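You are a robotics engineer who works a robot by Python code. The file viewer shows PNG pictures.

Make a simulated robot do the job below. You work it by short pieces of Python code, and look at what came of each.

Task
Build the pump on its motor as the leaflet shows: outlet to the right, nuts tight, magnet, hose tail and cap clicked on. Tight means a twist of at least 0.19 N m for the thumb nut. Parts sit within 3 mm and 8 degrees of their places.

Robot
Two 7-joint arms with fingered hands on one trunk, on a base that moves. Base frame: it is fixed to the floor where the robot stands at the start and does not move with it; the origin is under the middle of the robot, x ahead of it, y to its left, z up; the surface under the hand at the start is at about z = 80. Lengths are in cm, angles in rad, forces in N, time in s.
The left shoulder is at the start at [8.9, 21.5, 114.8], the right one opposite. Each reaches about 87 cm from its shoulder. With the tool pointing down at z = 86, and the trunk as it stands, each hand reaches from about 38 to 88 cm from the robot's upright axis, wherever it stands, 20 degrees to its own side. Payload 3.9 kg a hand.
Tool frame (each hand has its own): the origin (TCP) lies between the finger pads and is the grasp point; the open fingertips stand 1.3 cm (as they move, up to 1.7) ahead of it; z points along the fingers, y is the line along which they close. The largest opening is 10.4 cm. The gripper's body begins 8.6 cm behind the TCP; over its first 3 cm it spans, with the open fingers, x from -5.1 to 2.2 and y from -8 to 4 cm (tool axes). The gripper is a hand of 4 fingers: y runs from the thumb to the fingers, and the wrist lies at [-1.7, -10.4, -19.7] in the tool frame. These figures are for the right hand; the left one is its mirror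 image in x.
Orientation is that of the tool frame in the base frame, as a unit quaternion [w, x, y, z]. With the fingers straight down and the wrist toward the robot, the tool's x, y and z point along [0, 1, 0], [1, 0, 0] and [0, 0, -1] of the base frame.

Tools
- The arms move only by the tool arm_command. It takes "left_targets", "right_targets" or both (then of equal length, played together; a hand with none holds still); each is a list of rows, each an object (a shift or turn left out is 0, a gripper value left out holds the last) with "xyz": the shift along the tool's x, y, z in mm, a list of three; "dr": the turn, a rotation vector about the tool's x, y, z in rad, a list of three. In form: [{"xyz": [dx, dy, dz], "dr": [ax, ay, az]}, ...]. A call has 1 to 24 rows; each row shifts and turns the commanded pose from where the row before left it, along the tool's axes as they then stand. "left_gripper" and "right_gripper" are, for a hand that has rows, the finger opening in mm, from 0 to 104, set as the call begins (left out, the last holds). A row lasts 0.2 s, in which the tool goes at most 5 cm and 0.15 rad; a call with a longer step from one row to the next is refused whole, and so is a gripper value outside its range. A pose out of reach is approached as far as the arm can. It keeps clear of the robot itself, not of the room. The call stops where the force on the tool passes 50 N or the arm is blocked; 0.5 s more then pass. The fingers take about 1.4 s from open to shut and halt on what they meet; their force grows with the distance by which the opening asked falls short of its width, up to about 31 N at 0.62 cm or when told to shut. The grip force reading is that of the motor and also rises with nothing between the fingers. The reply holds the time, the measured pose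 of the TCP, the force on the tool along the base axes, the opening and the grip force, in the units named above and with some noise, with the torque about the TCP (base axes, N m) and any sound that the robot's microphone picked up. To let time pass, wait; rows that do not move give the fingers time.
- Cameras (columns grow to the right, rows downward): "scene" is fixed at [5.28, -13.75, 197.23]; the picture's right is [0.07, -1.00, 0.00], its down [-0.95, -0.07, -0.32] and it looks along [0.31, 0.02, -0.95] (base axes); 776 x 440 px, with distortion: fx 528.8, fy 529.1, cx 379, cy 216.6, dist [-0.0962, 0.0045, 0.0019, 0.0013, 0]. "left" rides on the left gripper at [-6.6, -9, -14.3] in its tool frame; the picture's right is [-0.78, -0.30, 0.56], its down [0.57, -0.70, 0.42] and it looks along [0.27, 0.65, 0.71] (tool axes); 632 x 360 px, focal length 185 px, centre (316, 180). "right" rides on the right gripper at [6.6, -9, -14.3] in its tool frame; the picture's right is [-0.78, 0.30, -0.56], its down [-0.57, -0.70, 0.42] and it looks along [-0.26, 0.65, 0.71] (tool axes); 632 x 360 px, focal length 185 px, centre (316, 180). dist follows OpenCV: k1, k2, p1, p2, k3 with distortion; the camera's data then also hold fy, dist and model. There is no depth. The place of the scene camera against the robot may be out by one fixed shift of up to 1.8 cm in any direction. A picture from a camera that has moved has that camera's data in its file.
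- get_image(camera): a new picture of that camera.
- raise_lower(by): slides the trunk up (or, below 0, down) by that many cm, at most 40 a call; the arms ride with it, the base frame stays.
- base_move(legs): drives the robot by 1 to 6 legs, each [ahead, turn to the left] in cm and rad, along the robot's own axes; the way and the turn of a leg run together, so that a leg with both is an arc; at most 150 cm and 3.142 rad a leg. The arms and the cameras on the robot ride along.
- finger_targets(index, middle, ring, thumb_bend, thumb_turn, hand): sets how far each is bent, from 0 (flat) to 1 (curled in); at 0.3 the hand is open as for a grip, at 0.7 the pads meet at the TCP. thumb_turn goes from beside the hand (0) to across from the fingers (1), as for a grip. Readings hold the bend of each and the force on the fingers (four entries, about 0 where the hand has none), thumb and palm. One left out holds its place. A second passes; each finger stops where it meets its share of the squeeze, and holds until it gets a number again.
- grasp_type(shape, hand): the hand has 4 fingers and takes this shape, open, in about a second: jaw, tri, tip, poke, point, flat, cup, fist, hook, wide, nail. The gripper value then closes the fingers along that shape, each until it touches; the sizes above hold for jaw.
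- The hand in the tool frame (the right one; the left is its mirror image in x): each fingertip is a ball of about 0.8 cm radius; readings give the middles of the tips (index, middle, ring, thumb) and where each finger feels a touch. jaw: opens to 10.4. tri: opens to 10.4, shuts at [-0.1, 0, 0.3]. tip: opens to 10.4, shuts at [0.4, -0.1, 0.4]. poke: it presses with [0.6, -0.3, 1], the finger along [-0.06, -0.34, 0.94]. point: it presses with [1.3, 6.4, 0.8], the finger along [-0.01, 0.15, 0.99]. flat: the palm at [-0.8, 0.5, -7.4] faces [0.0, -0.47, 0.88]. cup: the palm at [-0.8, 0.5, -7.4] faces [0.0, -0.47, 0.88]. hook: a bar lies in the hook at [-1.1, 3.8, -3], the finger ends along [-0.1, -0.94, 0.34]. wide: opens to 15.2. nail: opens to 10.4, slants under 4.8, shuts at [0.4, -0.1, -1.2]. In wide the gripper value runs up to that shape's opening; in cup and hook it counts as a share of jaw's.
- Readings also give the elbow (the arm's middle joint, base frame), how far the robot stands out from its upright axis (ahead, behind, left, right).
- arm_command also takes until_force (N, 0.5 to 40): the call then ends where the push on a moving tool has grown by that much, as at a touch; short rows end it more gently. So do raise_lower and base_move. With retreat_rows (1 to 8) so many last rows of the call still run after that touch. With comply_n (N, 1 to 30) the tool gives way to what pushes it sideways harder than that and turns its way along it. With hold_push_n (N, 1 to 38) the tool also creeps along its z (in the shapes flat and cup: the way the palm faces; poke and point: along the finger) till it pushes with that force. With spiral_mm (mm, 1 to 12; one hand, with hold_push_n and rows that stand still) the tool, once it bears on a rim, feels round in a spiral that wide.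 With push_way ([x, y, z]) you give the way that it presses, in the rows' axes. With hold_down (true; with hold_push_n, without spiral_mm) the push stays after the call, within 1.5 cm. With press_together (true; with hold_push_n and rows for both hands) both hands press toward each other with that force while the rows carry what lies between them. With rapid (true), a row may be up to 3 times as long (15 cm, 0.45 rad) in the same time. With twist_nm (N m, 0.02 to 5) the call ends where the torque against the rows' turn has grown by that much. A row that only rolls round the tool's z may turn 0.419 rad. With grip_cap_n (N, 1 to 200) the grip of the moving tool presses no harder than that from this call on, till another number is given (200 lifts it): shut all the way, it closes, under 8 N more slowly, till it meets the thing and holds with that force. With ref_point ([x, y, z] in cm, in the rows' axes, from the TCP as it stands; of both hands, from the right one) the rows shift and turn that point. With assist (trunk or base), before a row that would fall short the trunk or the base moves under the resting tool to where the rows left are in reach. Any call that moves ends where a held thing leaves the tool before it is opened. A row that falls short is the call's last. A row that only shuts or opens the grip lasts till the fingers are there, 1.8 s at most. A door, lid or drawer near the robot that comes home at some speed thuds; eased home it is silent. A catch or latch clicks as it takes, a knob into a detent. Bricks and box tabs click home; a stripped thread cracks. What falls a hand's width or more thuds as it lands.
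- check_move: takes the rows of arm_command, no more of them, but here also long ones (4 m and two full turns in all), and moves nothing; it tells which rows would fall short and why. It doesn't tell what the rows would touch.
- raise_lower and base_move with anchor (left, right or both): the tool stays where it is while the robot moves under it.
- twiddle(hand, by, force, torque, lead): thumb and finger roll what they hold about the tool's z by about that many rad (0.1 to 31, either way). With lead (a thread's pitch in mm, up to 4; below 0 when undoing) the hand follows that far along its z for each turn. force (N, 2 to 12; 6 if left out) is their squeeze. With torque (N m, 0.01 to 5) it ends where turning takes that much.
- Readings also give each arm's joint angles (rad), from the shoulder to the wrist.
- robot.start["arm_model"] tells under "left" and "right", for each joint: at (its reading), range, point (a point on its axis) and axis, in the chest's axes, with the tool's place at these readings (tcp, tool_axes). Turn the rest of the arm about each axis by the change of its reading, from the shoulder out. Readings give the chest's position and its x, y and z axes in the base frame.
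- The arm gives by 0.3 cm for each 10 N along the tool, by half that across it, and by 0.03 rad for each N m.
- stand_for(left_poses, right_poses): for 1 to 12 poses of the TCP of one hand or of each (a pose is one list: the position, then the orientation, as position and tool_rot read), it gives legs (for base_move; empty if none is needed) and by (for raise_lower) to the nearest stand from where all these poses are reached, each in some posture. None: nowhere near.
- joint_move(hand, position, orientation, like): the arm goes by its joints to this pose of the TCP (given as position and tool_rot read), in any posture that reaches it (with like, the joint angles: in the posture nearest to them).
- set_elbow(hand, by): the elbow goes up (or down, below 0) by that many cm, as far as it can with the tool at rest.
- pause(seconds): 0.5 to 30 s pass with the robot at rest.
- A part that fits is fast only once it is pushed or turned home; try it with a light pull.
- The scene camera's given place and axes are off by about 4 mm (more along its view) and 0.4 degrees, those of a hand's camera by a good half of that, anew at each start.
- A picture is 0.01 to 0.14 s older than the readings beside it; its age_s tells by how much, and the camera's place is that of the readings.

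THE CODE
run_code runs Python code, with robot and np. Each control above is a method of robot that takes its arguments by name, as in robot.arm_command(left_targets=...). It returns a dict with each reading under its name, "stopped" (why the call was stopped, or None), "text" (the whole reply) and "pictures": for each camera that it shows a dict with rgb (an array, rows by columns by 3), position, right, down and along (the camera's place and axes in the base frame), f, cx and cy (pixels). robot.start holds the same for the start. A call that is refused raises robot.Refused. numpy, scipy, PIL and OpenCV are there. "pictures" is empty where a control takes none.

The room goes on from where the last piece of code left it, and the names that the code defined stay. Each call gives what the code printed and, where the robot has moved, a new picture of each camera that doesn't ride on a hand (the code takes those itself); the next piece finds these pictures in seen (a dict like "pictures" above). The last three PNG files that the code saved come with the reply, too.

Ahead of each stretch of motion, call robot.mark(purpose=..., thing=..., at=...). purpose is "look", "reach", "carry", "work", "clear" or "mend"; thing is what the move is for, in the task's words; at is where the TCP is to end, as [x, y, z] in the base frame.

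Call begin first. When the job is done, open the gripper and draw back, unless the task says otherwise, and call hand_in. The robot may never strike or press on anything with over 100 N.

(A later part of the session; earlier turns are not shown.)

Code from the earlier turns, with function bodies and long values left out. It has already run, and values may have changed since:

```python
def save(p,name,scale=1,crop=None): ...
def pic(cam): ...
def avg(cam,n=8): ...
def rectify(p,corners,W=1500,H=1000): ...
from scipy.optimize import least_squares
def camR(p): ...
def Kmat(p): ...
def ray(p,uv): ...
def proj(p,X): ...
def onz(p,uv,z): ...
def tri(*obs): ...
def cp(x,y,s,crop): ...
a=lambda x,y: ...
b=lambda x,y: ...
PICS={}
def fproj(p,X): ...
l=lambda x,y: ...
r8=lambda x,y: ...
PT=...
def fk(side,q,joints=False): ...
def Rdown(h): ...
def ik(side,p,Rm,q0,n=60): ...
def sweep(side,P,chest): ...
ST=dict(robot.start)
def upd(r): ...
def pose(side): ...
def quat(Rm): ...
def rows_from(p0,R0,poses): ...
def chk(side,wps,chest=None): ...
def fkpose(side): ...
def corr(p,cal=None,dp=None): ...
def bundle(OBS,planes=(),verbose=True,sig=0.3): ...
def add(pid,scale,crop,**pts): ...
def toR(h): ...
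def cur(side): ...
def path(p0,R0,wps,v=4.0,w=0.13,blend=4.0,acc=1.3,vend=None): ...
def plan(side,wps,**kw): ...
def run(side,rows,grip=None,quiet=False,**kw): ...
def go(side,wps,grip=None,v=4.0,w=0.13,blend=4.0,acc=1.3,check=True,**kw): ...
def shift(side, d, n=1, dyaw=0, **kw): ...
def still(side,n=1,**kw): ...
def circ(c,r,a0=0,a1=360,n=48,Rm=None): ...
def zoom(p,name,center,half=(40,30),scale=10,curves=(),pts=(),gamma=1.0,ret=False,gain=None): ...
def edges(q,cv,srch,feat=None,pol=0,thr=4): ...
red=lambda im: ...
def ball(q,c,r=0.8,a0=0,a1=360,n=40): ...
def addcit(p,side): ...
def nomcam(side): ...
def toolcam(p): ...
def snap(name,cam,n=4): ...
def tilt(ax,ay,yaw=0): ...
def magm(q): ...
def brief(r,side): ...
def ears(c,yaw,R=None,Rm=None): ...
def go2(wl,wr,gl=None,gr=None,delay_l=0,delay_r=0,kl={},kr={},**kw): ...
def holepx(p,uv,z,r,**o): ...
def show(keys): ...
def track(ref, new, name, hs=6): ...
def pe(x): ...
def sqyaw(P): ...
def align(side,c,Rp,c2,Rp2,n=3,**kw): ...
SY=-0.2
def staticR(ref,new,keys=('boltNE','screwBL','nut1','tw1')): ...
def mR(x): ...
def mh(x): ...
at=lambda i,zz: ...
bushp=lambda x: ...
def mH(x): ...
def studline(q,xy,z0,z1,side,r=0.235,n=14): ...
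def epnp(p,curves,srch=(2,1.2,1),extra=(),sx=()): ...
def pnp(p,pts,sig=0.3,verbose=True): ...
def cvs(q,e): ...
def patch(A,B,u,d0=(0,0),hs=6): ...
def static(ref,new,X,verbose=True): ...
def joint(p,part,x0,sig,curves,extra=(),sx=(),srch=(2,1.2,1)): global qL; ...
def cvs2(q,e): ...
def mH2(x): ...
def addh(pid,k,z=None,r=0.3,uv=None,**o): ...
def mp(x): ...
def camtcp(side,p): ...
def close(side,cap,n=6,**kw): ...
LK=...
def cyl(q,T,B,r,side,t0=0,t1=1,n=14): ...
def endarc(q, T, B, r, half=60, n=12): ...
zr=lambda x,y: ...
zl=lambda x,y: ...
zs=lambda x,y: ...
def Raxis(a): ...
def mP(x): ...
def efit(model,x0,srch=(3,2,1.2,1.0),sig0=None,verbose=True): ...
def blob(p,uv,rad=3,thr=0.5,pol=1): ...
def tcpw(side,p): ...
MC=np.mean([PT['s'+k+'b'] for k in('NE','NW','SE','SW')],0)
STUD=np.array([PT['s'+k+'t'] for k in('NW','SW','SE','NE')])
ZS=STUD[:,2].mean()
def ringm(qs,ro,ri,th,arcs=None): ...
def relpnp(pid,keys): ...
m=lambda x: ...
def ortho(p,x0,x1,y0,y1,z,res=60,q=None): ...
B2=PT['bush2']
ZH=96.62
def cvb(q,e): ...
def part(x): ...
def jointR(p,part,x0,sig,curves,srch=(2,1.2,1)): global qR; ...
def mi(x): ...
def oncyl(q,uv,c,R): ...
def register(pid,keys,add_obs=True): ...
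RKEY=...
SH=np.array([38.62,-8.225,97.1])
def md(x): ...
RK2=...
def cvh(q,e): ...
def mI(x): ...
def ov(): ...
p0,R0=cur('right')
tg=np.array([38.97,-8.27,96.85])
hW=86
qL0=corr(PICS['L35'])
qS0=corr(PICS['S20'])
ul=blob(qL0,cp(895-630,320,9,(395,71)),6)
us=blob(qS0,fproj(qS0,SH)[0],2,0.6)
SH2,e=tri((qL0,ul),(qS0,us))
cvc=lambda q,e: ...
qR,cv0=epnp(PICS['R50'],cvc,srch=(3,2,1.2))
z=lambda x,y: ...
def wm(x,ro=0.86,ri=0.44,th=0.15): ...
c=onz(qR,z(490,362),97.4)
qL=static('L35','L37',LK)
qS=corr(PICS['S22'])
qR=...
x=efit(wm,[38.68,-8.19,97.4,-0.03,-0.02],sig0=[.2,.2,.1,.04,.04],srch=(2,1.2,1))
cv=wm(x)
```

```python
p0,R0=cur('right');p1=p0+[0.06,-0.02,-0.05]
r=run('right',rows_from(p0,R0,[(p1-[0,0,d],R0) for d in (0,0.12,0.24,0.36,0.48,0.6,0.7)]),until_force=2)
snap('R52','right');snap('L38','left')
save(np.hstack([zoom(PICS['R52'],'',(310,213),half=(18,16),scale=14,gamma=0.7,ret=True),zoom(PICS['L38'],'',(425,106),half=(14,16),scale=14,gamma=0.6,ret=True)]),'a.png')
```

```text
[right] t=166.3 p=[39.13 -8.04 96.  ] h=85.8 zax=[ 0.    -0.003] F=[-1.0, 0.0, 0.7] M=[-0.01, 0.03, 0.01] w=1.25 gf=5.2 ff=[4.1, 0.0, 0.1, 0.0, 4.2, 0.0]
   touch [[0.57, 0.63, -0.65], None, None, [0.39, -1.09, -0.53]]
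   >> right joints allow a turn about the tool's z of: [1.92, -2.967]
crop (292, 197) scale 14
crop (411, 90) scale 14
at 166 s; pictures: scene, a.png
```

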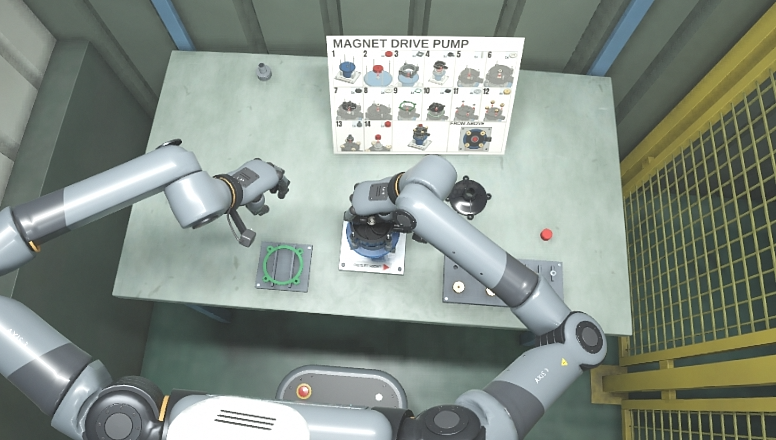

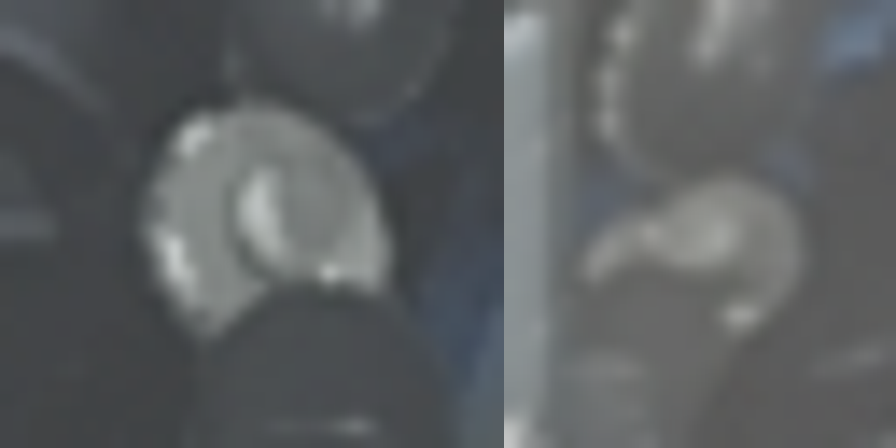

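```python
robot.mark(purpose='clear',thing='thrust washer',at=[38,-29,99])
still('right',1,grip=22,quiet=True)
p0,R0=cur('right')
go('right',[(p0[0],p0[1],104,86),(38.5,-22,104,60),(38,-29,99,30)],blend=3)
snap('R53','right',8);snap('L39','left',8);snap('S23','scene',8)
register('R53',RKEY[:-1]);qL=static('L35','L39',LK);q5=corr(PICS['L5'])
G=np.array([PT[k] for k in('gNW','gSW','gSE','gNE')]);GC=G.mean(0);GY=sqyaw(G);print(GC,GY,np.linalg.norm(G-GC,axis=1))
def mg(x):
    t=np.array([x[0],x[1],x[2]]);b_=t-[0,0,x[5]]
    return [(qL,circ(t,x[3],-120,-60,16),{}),(qL,circ(t,x[3],60,120,16),{}),(qL,circ(t,x[4],-150,-30,24),{}),(qL,circ(t,x[4],30,150,24),{}),(q5,circ(t,x[3],-115,-65,16),{}),(q5,circ(b_,x[3],65,120,16),{}),(q5,circ(t,x[4],50,130,16),{}),(q5,circ(b_,x[4],-130,-50,16),{})]
XG=efit(mg,[GC[0],GC[1],82.1,4.5,3.9,0.15],sig0=[.05,.05,.1,.3,.3,.1],srch=(3,2,1.2,1))
save(np.hstack([zoom(qL,'',SH2,half=(25,25),scale=10,gamma=0.7,ret=True),zoom(PICS['L5'],'',GC,half=(100,62),scale=4,ret=True,curves=[k[1] for k in mg(XG)[4:]]).repeat(1,0)[np.linspace(0,495,500).astype(int)]]),'a.png')
print(chk('left',[(33,12,95,82),(31.7,11.7,82,82),(31.7,11.7,95,82),(36,0,103,20),(38.5,-8.3,102,-8),(38.5,-8.3,97,-8)]))
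```

```text
[right] t=170.4 p=[ 38.1  -29.07  99.05] h=30.4 zax=[0.005 0.002] F=[0.3, 0.3, -0.6] M=[-0.01, 0.0, 0.01] w=2.27 gf=0.0 ff=[0.0, 0.0, 0.1, 0.0, 0.0, 0.0]
   >> right joints allow a turn about the tool's z of: [2.443, -3.491]
pnp [ 0.019 -0.034  0.005] [ 0.011 -1.317  0.211] res [-0.  -0.3  0.1  0.2  0.2  0.  -0.1  0.4 -0.3  0.1  0.7 -0.  -0.2 -0.1  0.  -0.3 -0.2 -0.3  0.7  0.4]
static n 15 [ 0.023 -0.043  0.029] [ 1.962 -0.2    1.053]
[31.724 11.742 82.016] -0.21732853347665326 [4.912 4.918 4.915 4.912]
fit [31.723 11.743 82.008  4.564  3.912  0.034] sd [0.013 0.009 0.02  0.012 0.009 0.027] med px 0.16 n [16, 16, 24, 23, 16, 16, 16, 16]
crop (399, 81) scale 10
crop (394, 33) scale 4
every row is in reach
at 170 s; pictures: scene, a.png
```

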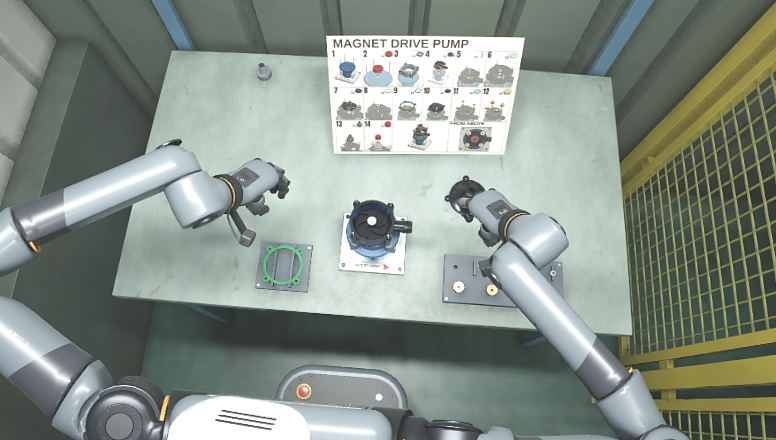

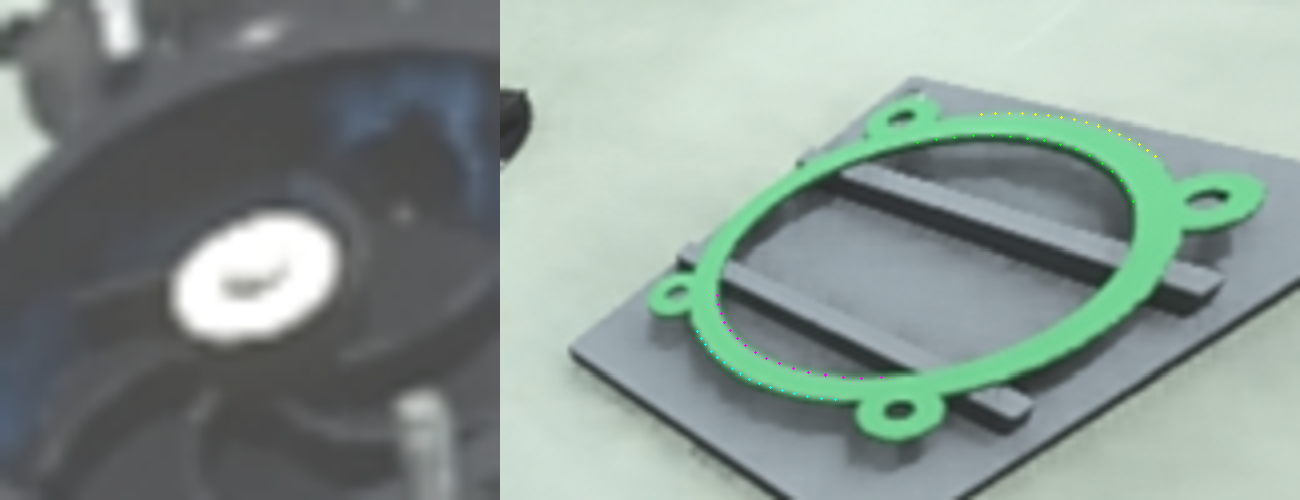

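```python
hG=83;tg=GC-Rdown(hG)@np.array([0.05,-0.05,0])
robot.mark(purpose='reach',thing='gasket',at=[tg[0],tg[1],82.2])
go('left',[(32.5,13,97,hG),(tg[0],tg[1],91,hG),(tg[0],tg[1],84.5,hG)],grip=104,grip_cap_n=6)
snap('L40','left');q=toolcam(PICS['L40']);tp=PICS['L40']['tips'];print(tp)
qL=register('L40',[('gNE',.27),('gSE',.27),('gNW',.27),('gscrewNE',.33)],False)
p0,R0=tcpw('left',PICS['L40']);print(p0,R0.T@(GC-p0))
zoom(PICS['L40'],'a.png',(335,222),half=(80,70),scale=5,curves=[circ(GC,4.56,n=80)],pts=list(G))
```

```text
[left] t=174.9 p=[31.87 11.7  84.53] h=83.0 zax=[-0.005  0.002] F=[-0.5, 0.2, -0.3] M=[0.04, -0.03, -0.01] w=10.31 gf=0.1 ff=[0.0, 0.0, 0.0, 0.1, 0.0, 0.1]
   >> left joints allow a turn about the tool's z of: [3.665, -3.665]
[[-1.14  5.59  0.43]
 [ 1.13  5.88  0.4 ]
 [ 3.03 -0.66 -5.4 ]
 [-0.04 -6.03  0.05]]
pnp [ 0.022 -0.006 -0.048] [-0.256 -1.06  -1.361] res [ 0.  -0.1 -0.5 -0.1  0.1 -0.   0.2  0.3]
[32.044 11.725 84.446] [ 0.304 -0.024  2.432]
a.png crop (255, 152) scale 5
at 175 s; pictures: scene, a.png
```

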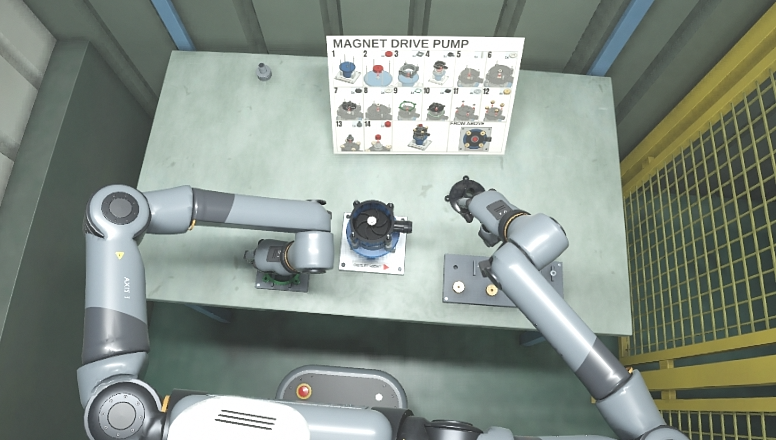

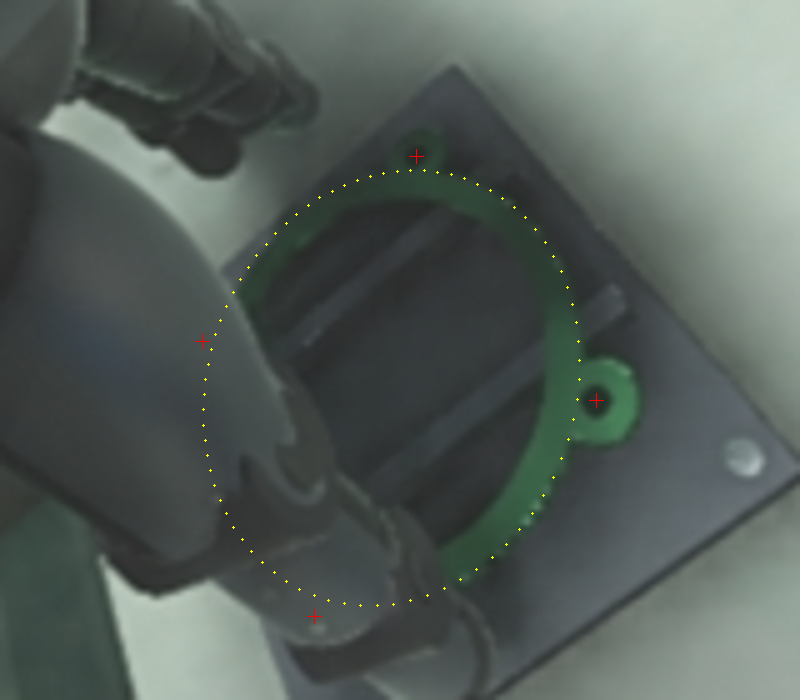

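```python
pc,Rc=cur('left');d=Rc@np.array([0.304-0.05,-0.024+0.12,0]);p1=pc+[d[0],d[1],-0.8]
r=run('left',rows_from(pc,Rc,[(p1-[0,0,k],Rc) for k in (0,0.6,1.0,1.3,1.58)]),until_force=2)
close('left',6);still('left',2)
snap('L41','left');q=toolcam(PICS['L41'])
zoom(q,'a.png',(325,215),half=(75,70),scale=5,gamma=0.7,curves=[circ([0.05,-0.12,0.1],4.56,n=80)])
```

```text
[left] t=176.5 p=[31.55 11.82 82.14] h=83.1 zax=[-0.002  0.001] F=[-0.5, -0.8, -0.3] M=[-0.04, 0.0, 0.0] w=10.31 gf=0.0 ff=[0.0, 0.0, 0.0, 0.0, 0.0, 0.1]
   >> left joints allow a turn about the tool's z of: [3.665, -3.665]
[left] t=177.8 p=[31.54 11.83 82.15] h=83.1 zax=[-0.002  0.001] F=[0.0, 0.08, 0.48] M=[0.05, -0.03, -0.04] w=9.15 gf=5.6 ff=[3.1, 0.1, 0.0, 0.0, 3.1, 0.0]
   touch [[-1.11, 4.28, 0.27], None, None, [-0.1, -4.38, -0.05]]
   >> left joints allow a turn about the tool's z of: [3.665, -3.665]
   tips [[-1.09, 5.01, 0.48], [1.13, 5.06, 0.44], [2.97, -0.72, -5.92], [-0.02, -5.17, 0.4]]
[left] t=178.6 p=[31.53 11.87 82.13] h=83.1 zax=[-0.003  0.002] F=[0.42, 0.35, 0.93] M=[0.05, -0.07, -0.01] w=8.92 gf=6.0 ff=[4.5, 0.5, 0.1, 0.0, 4.5, 0.0]
   touch [[-1.09, 4.19, 0.2], [0.85, 4.17, 0.41], None, [-0.16, -4.36, 0.08]]
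   >> left joints allow a turn about the tool's z of: [3.665, -3.665]
a.png crop (250, 145) scale 5
at 179 s; pictures: scene, a.png
```

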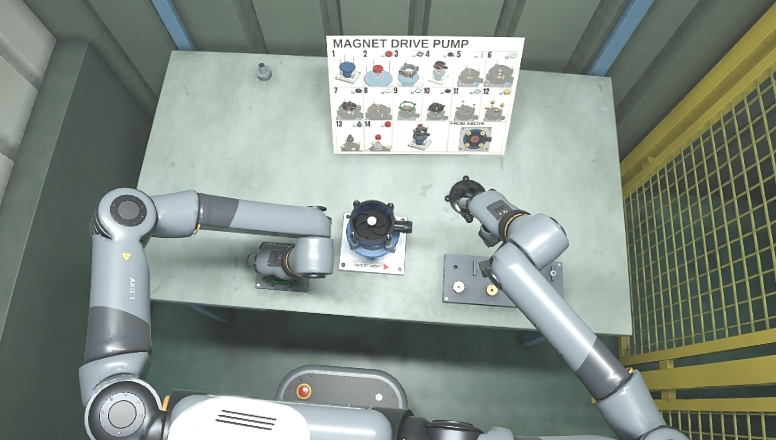

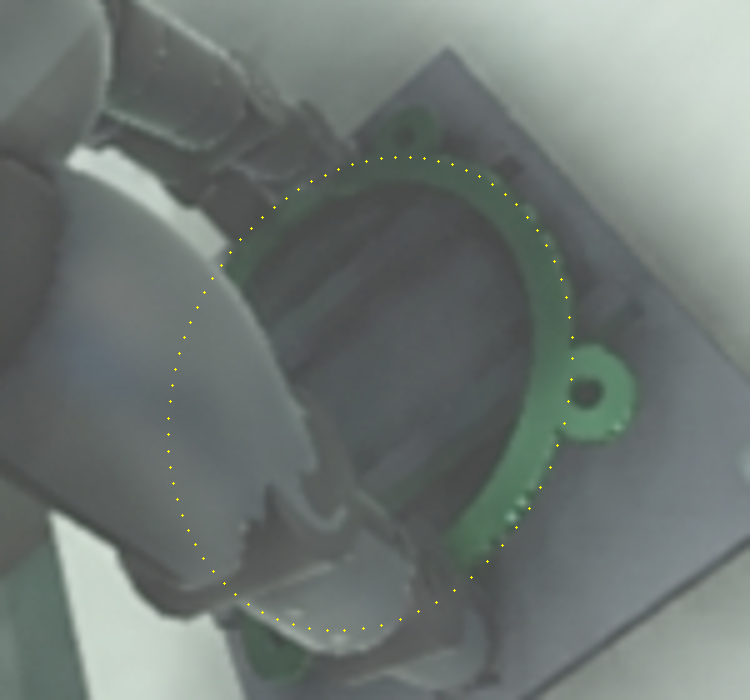

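```python
robot.mark(purpose='carry',thing='gasket',at=[38.5,-8.3,98])
r=run('left',[{'xyz':[0,0,0]}]*2+[{'xyz':[0,0,-3]},{'xyz':[0,0,-6]},{'xyz':[0,0,-6]}],grip_cap_n=9)
snap('L42','left');q=toolcam(PICS['L42'])
zoom(q,'a.png',(325,215),half=(75,70),scale=5,gamma=0.7,curves=[circ([0.05,-0.12,0.1],4.56,n=80)])
```

```text
[left] t=180.0 p=[31.46 11.84 83.59] h=83.0 zax=[-0.003  0.   ] F=[-1.1, -0.3, -0.5] M=[-0.02, 0.04, 0.0] w=8.92 gf=9.8 ff=[5.7, 1.5, 0.0, 0.1, 7.7, 0.0]
   touch [[-1.17, 4.18, 0.3], [0.96, 4.26, 0.35], None, [-0.13, -4.34, 0.03]]
   >> left joints allow a turn about the tool's z of: [3.665, -3.665]
a.png crop (250, 145) scale 5
at 180 s; pictures: scene, a.png
```

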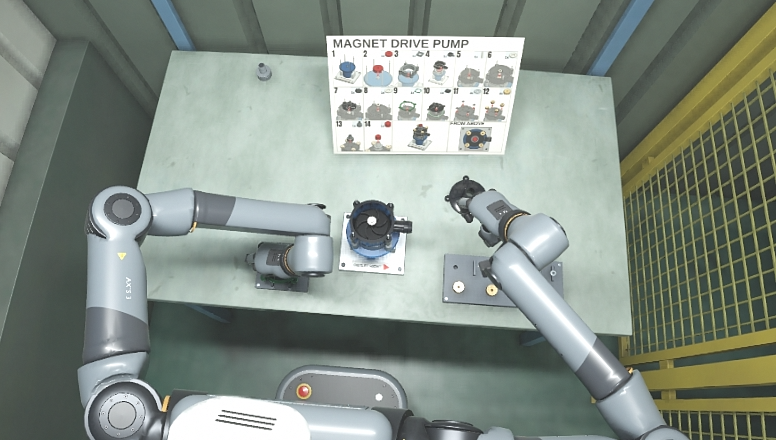

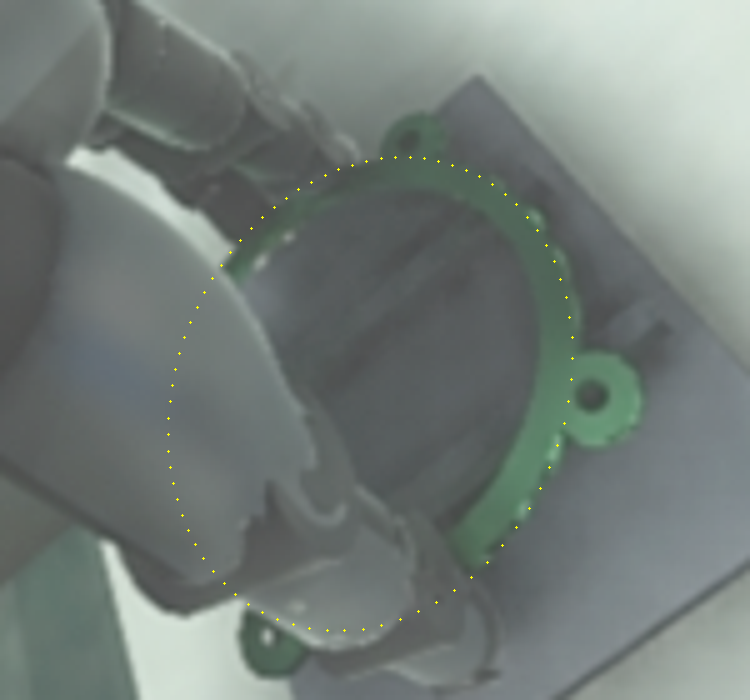

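```python
p0,R0=cur('left');hG2=-7;tg=np.r_[MC[:2]+[-0.15,-0.05],0]-Rdown(hG2)@np.array([0.05,-0.12,0])
go('left',[(p0[0],p0[1]+0.5,98,70),(35.5,1,103,20),(tg[0],tg[1],103,hG2),(tg[0],tg[1],100.0,hG2)],blend=3,v=3.0,acc=0.7)
snap('L43','left',8);snap('R54','right',8)
qR=static('R53','R54',RK2)
save(np.hstack([zoom(PICS['L43'],'',(335,222),half=(65,70),scale=6,gamma=0.7,ret=True,pts=list(STUD)),zoom(qR,'',(218,65),half=(62,70),scale=6,gamma=0.7,ret=True,pts=list(STUD))]),'a.png')
```

```text
[left] t=184.4 p=[38.67 -8.4  99.98] h=-6.8 zax=[-0.004 -0.004] F=[0.4, 1.5, 0.8] M=[0.0, -0.03, 0.0] w=8.53 gf=9.0 ff=[3.4, 3.2, 0.0, 0.0, 6.7, 0.1]
   touch [[-1.12, 4.35, 0.04], [0.82, 4.21, 0.38], None, [-0.11, -4.33, 0.04]]
   >> left joints allow a turn about the tool's z of: [0.873, -5.236]
static n 8 [-0.03   0.048 -0.046] [-0.179 -0.088  2.085]
crop (270, 152) scale 6
crop (156, -5) scale 6
at 184 s; pictures: scene, a.png
```

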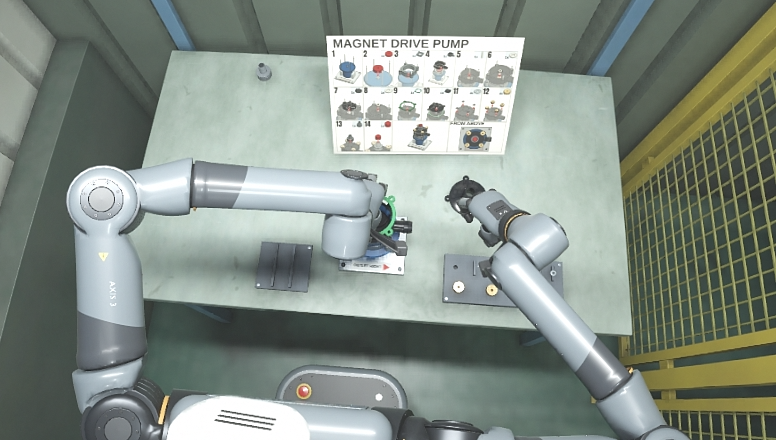

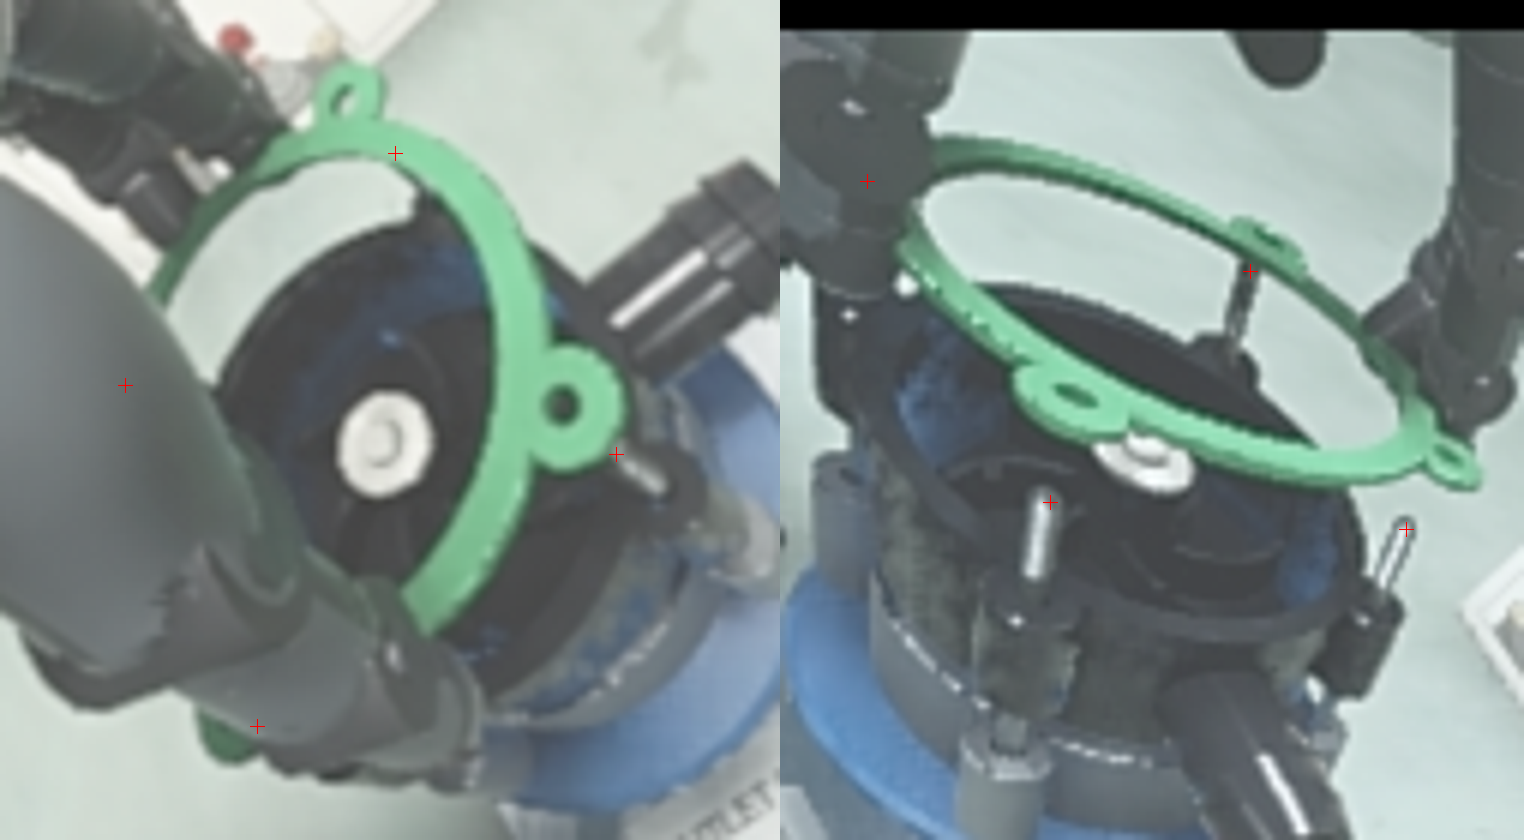

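```python
RS=4.9
def bolts(q,ks): return [(circ(PT[k],0.46,0,345,16),{}) for k in ks]
def studs(q,idx,z0=97.1,z1=98.4): return [(studline(q,STUD[i],z0,z1,s_,r=0.235,n=8),{}) for i in idx for s_ in(1,-1)]
def topar(q,i):
    v=STUD[i]-q['position'];a_=np.degrees(np.arctan2(v[1],v[0]));return (circ(STUD[i],0.21,a_-60,a_+60,6),{})
def joint2(pL,pR,part,x0,sig,cL,cR,srch=(2,1.2,1)):
    n=len(x0)
    def mm(x):
        global qL,qR
        qL=corr(pL,None,x[n:n+6]);qR=corr(pR,None,x[n+6:n+12]);qL['_c']=qR['_c']=1
        return part(x[:n])+[(qL,c_,o) for c_,o in cL(qL)]+[(qR,c_,o) for c_,o in cR(qR)]
    x=efit(mm,np.r_[x0,pL.get('dp',np.zeros(6)),pR.get('dp',np.zeros(6))],sig0=list(sig)+([.08]*3+[.002]*3)*2,srch=srch,verbose=False);pL['dp']=x[n:n+6];pR['dp']=x[n+6:]
    print('pose',x[:n],'dp',x[n:n+3].round(2),x[n+6:n+9].round(2));return x[:n],mm(x)
cRr=lambda q:bolts(q,['boltSE','boltNE','boltSW'])+studs(q,[2,3])+studs(q,[0],97.0,98.0)+[topar(q,2),topar(q,3)]+[(circ(PT[k],.24,0,345,10),{}) for k in('nut1','nut2')]+[(circ(PT['screwBL'],.33,0,345,10),{})]
cLl=lambda q:[(circ([*SH2[:2],96.56],0.86,0,350,24),{}),(circ([*B2[:2],ZH],3.97,-30,40,16),{'thr':1.5}),(circ([*B2[:2],ZH],3.97,-200,-150,16),{'thr':1.5}),(circ(MC,5.75,-110,-80,10),{})]+studs(q,[2],97.0,98.0)+bolts(q,['boltSW'])
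qR,_=epnp(PICS['R54'],lambda q,e:cRr(q),srch=(3,2,1.2));qL,_=epnp(PICS['L43'],lambda q,e:cLl(q),srch=(3,2,1.2))
z=lambda x,y:cp(x,y,6,(270,152));zr=lambda x,y:cp(x-780,y,6,(156,-5))
UL=np.array([z(343,97),z(563,403)]);UR=np.array([zr(1448,458),zr(1076,396),zr(1267,241)])
s=least_squares(lambda x:np.r_[(fproj(qL,pe(x)[[3,2]])-UL).ravel(),(fproj(qR,pe(x)[[3,2,0]])-UR).ravel()],[38.7,-8.3,100,0,0,0]);print(s.x,s.fun.round(1))
def seeth(q,c,r,th,Rm,n=8):
    v=Rm.T@(c-q['position']);a_=np.degrees(np.arctan2(v[1],v[0]));nn=Rm[:,2]*th/2
    return [(q,circ(c+nn,r,a_+125,a_+235,n,Rm),{}),(q,circ(c-nn,r,a_-55,a_+55,n,Rm),{})]
def mG(x):
    Rm=tilt(x[3],x[4]);E=pe(x);c=x[:3];th=x[6];n=Rm[:,2]*th/2
    return seeth(qL,E[3],x[7],th,Rm)+seeth(qL,E[2],x[7],th,Rm)+[(qL,circ(c+n,x[8],-150,-60,24,Rm),{}),(qL,circ(c-n,x[8],-25,25,12,Rm),{}),(qL,circ(c-n,x[9],-120,-60,16,Rm),{}),(qL,circ(E[2]-n,x[10],-200,-80,12,Rm),{}),
      (qR,circ(c-n,x[9],-118,-60,16,Rm),{}),(qR,circ(c+n,x[8],-170,-50,30,Rm),{}),(qR,circ(c+n,x[9],62,120,16,Rm),{}),(qR,circ(c-n,x[8],20,130,24,Rm),{}),(qR,circ(E[2]-n,x[10],-190,-70,12,Rm),{}),(qR,circ(E[3]-n,x[10],-130,-30,12,Rm),{}),(qR,circ(E[2]+n,x[7],0,345,14,Rm),{}),(qR,circ(E[3]+n,x[7],0,345,14,Rm),{})]
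x,cv=joint2(PICS['L43'],PICS['R54'],mG,[*s.x,0.18,0.28,3.91,4.56,0.72],[.3,.3,.3,.05,.05,2,.05,.03,.03,.03,.05],cLl,cRr);XGa=x
def ov2(nL,nR,cv,cl=(335,222),hl=(60,60),cr=(218,65),hr=(62,60),sc=6,**k):
    save(np.hstack([zoom(qL,'',cl,half=hl,scale=sc,gamma=0.7,ret=True,curves=[c_[1] for c_ in cv if c_[0]['cam']=='left'],**k),zoom(qR,'',cr,half=hr,scale=sc,gamma=0.7,ret=True,curves=[c_[1] for c_ in cv if c_[0]['cam']=='right'],**k)]),'a.png')
ov2('L43','R54',cv);print(pe(x)-STUD)
```

```text
fit [-0.002 -0.041  0.041 -0.001 -0.001 -0.001] sd [0.03  0.041 0.027 0.001 0.001 0.001] med px 0.19 n [16, 16, 16, 8, 1, 1, 1, 8, 7, 5, 4, 10, 10, 10]
fit [-0.049  0.07  -0.022  0.001  0.    -0.001] sd [0.034 0.028 0.043 0.001 0.002 0.002] med px 0.27 n [16, 13, 14, 9, 8, 0, 14]
[ 38.877  -8.342 100.009  -0.148   0.029  -0.156] [ 0.3  0.1 -0.1 -0.3 -0.3 -0.4 -0.1  0.1  0.2  0. ]
pose [38.925 -8.324 99.855 -0.148  0.027 -0.479  0.251  0.294  3.896  4.577  0.757] dp [-0.07  0.05 -0.06] [-0.03 -0.07  0.06]
crop (275, 162) scale 6
crop (156, 5) scale 6
[[ 0.281 -0.066  0.502]
 [ 0.231 -0.023  0.681]
 [ 0.207  0.047  1.712]
 [ 0.266  0.021  1.532]]
at 184 s; pictures: a.png
```

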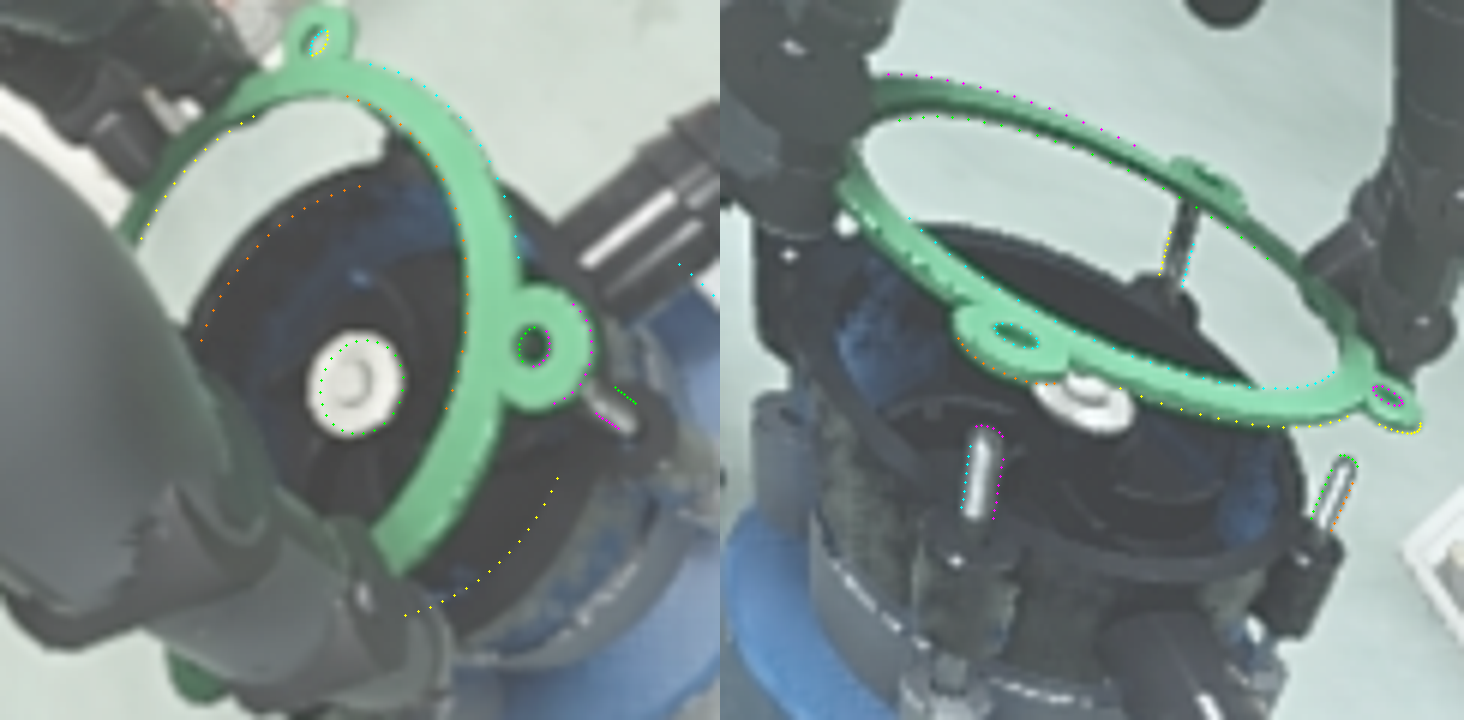

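```python
print('washer',tri((qL,cp(353,384,6,(275,162))),(qR,cp(1085-720,403,6,(156,5)))))
qa=static('L35','L39',LK,False);qb=corr(PICS['S23']);qc=corr(PICS['R53'])
xw=efit(lambda x:[c_ for c_ in ringm([qa,qb,qc],0.86,0.44,0.15)(x) if len(c_[1])==16],[SH2[0],SH2[1],96.65,0,0],sig0=[.1,.1,.3,.1,.1],srch=(2,1.2,1));W2=xw[:3]
cLl=lambda q:[(circ(W2,0.88,0,350,24),{}),(circ([*B2[:2],ZH],3.97,-30,40,16),{'thr':1.5}),(circ([*B2[:2],ZH],3.97,-200,-150,16),{'thr':1.5})]+studs(q,[2],97.0,98.0)+bolts(q,['boltSW'])
x,cv=joint2(PICS['L43'],PICS['R54'],mG,XGa,[.3,.3,.3,.05,.05,2,.03,.02,.02,.02,.03],cLl,cRr);XGa=x
align('left',x[:3],tilt(*x[3:6]),[MC[0],MC[1],ZS+0.13+0.3],tilt(0,0,SY),n=3)
snap('L44','left',6);snap('R55','right',6);PICS['R55']['dp']=PICS['R54']['dp'].copy()
qR,_=epnp(PICS['R55'],lambda q,e:cRr(q),srch=(3,2,1.2));qL,_=epnp(PICS['L44'],lambda q,e:cLl(q),srch=(3,2,1.2))
x,cv=joint2(PICS['L44'],PICS['R55'],mG,[MC[0],MC[1],ZS+0.43,0,0,SY,*XGa[6:]],[.3,.3,.3,.05,.05,2,.02,.02,.02,.02,.02],cLl,cRr,srch=(3,2,1.2,1));XGb=x
ov2('','',cv,cr=(218,68));print(pe(x)-STUD)
```

```text
washer (array([38.975, -7.962, 96.252]), array([0.01, 0.01]))
fit [38.719 -8.14  96.779 -0.018 -0.073] sd [0.016 0.017 0.015 0.024 0.028] med px 0.17 n [16, 15, 16, 16, 16, 16]
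pose [38.936 -8.308 99.842 -0.149  0.027 -0.48   0.255  0.297  3.897  4.579  0.759] dp [-0.09  0.05 -0.05] [-0.04 -0.09  0.06]
[left] t=185.5 p=[38.41 -8.4  99.41] h=-6.9 zax=[0.03  0.145] F=[-0.4, 0.3, 0.4] M=[-0.01, -0.01, 0.01] w=8.53 gf=9.0 ff=[3.6, 3.2, 0.0, 0.0, 6.7, 0.0]
   touch [[-1.08, 4.41, -0.01], [0.95, 4.28, 0.27], None, [-0.05, -4.32, 0.08]]
   >> left joints allow a turn about the tool's z of: [0.873, -5.585]
fit [-0.001 -0.086  0.047  0.001 -0.002 -0.   ] sd [0.029 0.041 0.029 0.001 0.001 0.001] med px 0.16 n [16, 16, 15, 7, 3, 7, 8, 8, 8, 2, 6, 10, 10, 10]
fit [-0.027  0.067  0.025 -0.     0.001 -0.   ] sd [0.033 0.033 0.045 0.001 0.002 0.002] med px 0.22 n [24, 13, 9, 6, 1, 16]
pose [38.659 -8.338 99.219 -0.005 -0.003 -0.366  0.23   0.297  3.901  4.571  0.761] dp [-0.03  0.1   0.02] [-0.   -0.1   0.08]
crop (275, 162) scale 6
crop (156, 8) scale 6
[[ 0.017 -0.029  0.462]
 [-0.036 -0.014  0.436]
 [-0.06  -0.019  0.48 ]
 [ 0.001 -0.018  0.506]]
at 185 s; pictures: scene, a.png
```

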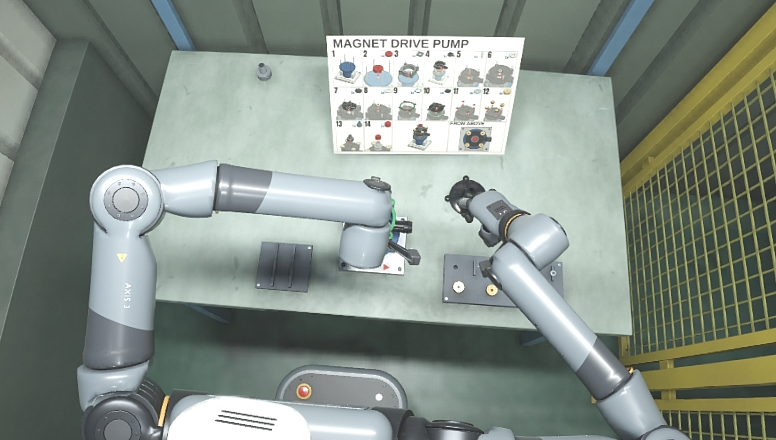

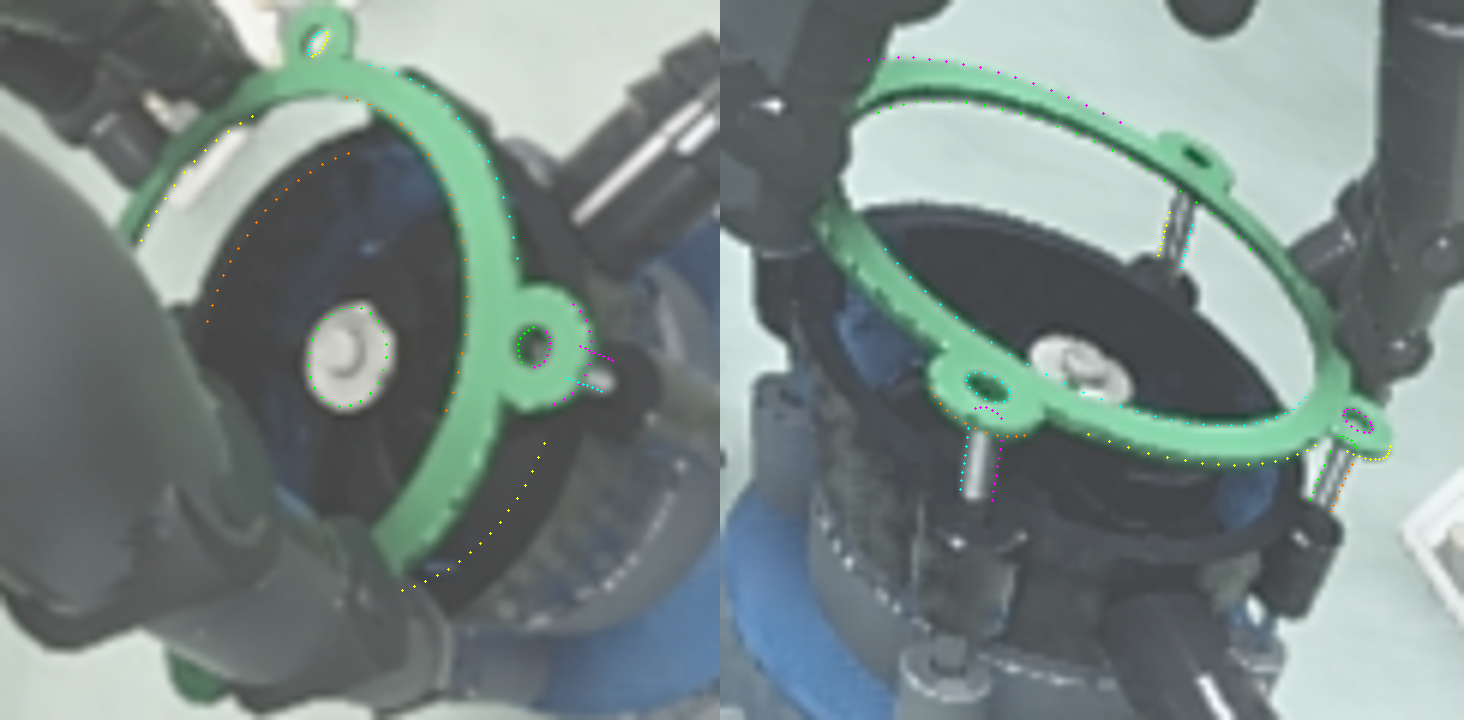

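```python
p0,R0=cur('left');D=tilt(0,0,0.1);p1=p0+[0.02,0.02,-0.15]
r=run('left',rows_from(p0,R0,[(p1-[0,0,d],D@R0) for d in (0,0.15,0.3,0.45,0.65,0.9,1.15,1.4)]),until_force=2.5)
snap('L45','left',4);snap('R56','right',4)
save(np.hstack([zoom(PICS['L45'],'',(335,222),half=(55,55),scale=6,gamma=0.7,ret=True),zoom(PICS['R56'],'',(218,70),half=(62,55),scale=6,gamma=0.7,ret=True)]),'a.png')
```

```text
[left] t=187.4 p=[38.4  -8.42 97.92] h=-6.9 zax=[0.03  0.144] F=[1.0, 0.6, 0.0] M=[0.04, 0.01, 0.04] w=8.49 gf=8.1 ff=[3.6, 3.1, 0.1, 0.0, 6.8, 0.1]
   touch [[-1.04, 4.32, -0.05], [0.91, 4.21, 0.3], None, [-0.06, -4.4, 0.07]]
   >> left joints allow a turn about the tool's z of: [0.873, -5.585]
crop (280, 167) scale 6
crop (156, 15) scale 6
at 187 s; pictures: scene, a.png
```

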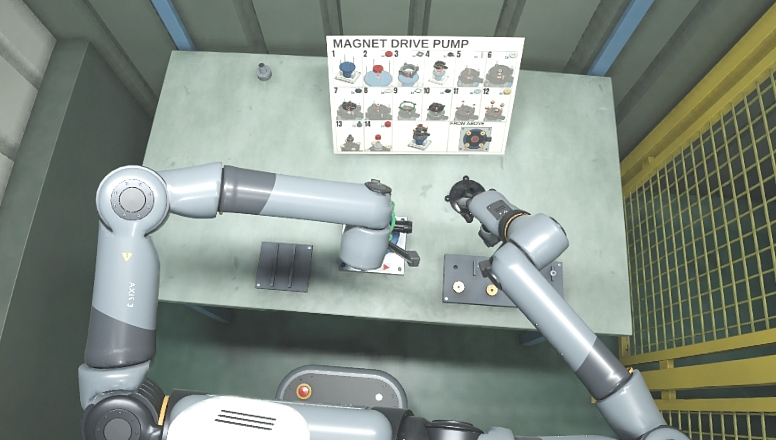

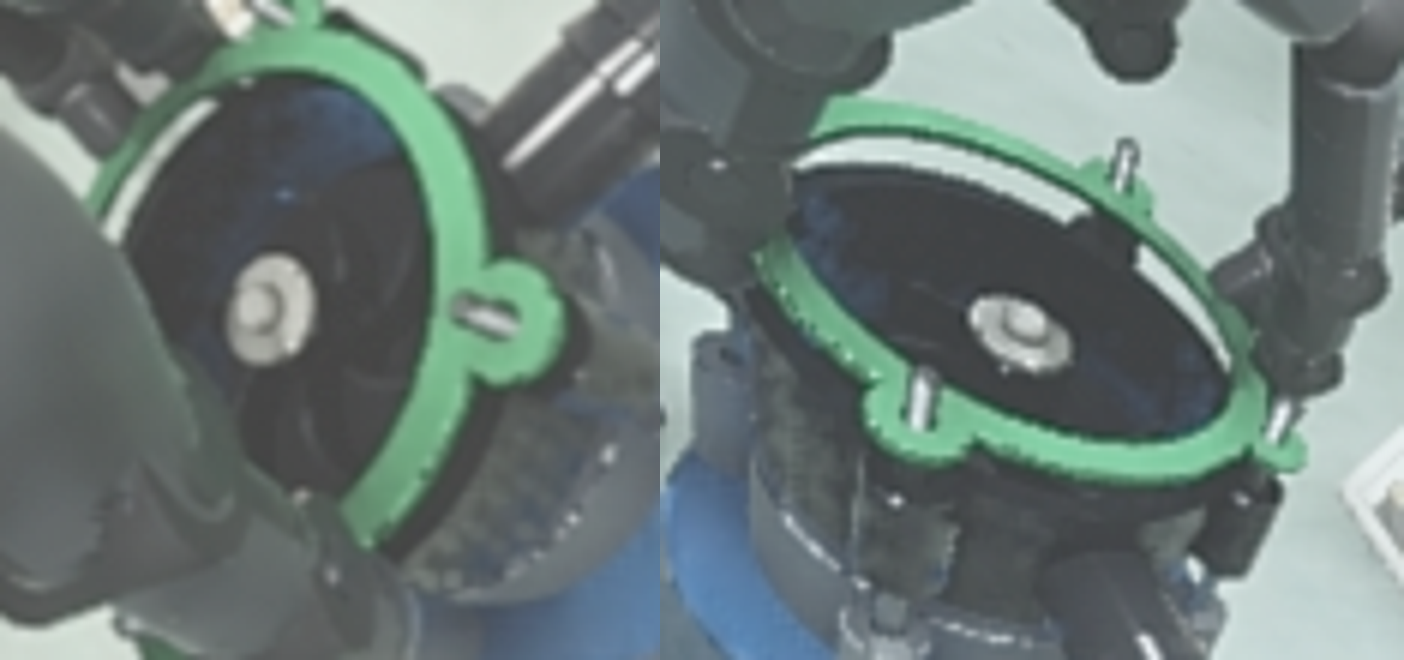

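```python
print(cur('left'), cur('right'))
print(list(PICS.keys())[-8:])
```

```text
(array([38.404, -8.417, 97.918]), array([[ 0.117,  0.993,  0.03 ],
       [ 0.982, -0.12 ,  0.144],
       [ 0.147,  0.012, -0.989]])) (array([ 38.023, -29.098,  99.002]), array([[-0.506,  0.862,  0.005],
       [ 0.862,  0.506,  0.002],
       [-0.001,  0.006, -1.   ]]))
['L41', 'L42', 'L43', 'R54', 'L44', 'R55', 'L45', 'R56']
at 187 s; pictures: none, as the robot has not moved
```

```python
pL=snap('L46','left');pR=snap('R57','right');pS=snap('S24','scene')
save(np.hstack([zoom(pL,'',(335,222),half=(75,75),scale=5,gamma=0.7,ret=True),zoom(pR,'',(218,75),half=(75,75),scale=5,gamma=0.7,ret=True)]),'a.png')
save(pS,'b.png',1.9)
print(ST['left_fingertips'],ST['left_grip_width'],ST['left_finger forces'],ST['left_wrist_force'])
```

```text
crop (260, 147) scale 5
crop (143, 0) scale 5
[[-1.06, 4.9, 0.35], [1.06, 4.78, 0.42], [3.02, -0.32, -6.53], [0.01, -5.03, 0.34]] 8.49 [3.6, 3.1, 0.1, 0.0, 6.8, 0.1] [1.0, 0.6, 0.0]
at 187 s; pictures: a.png, b.png
```

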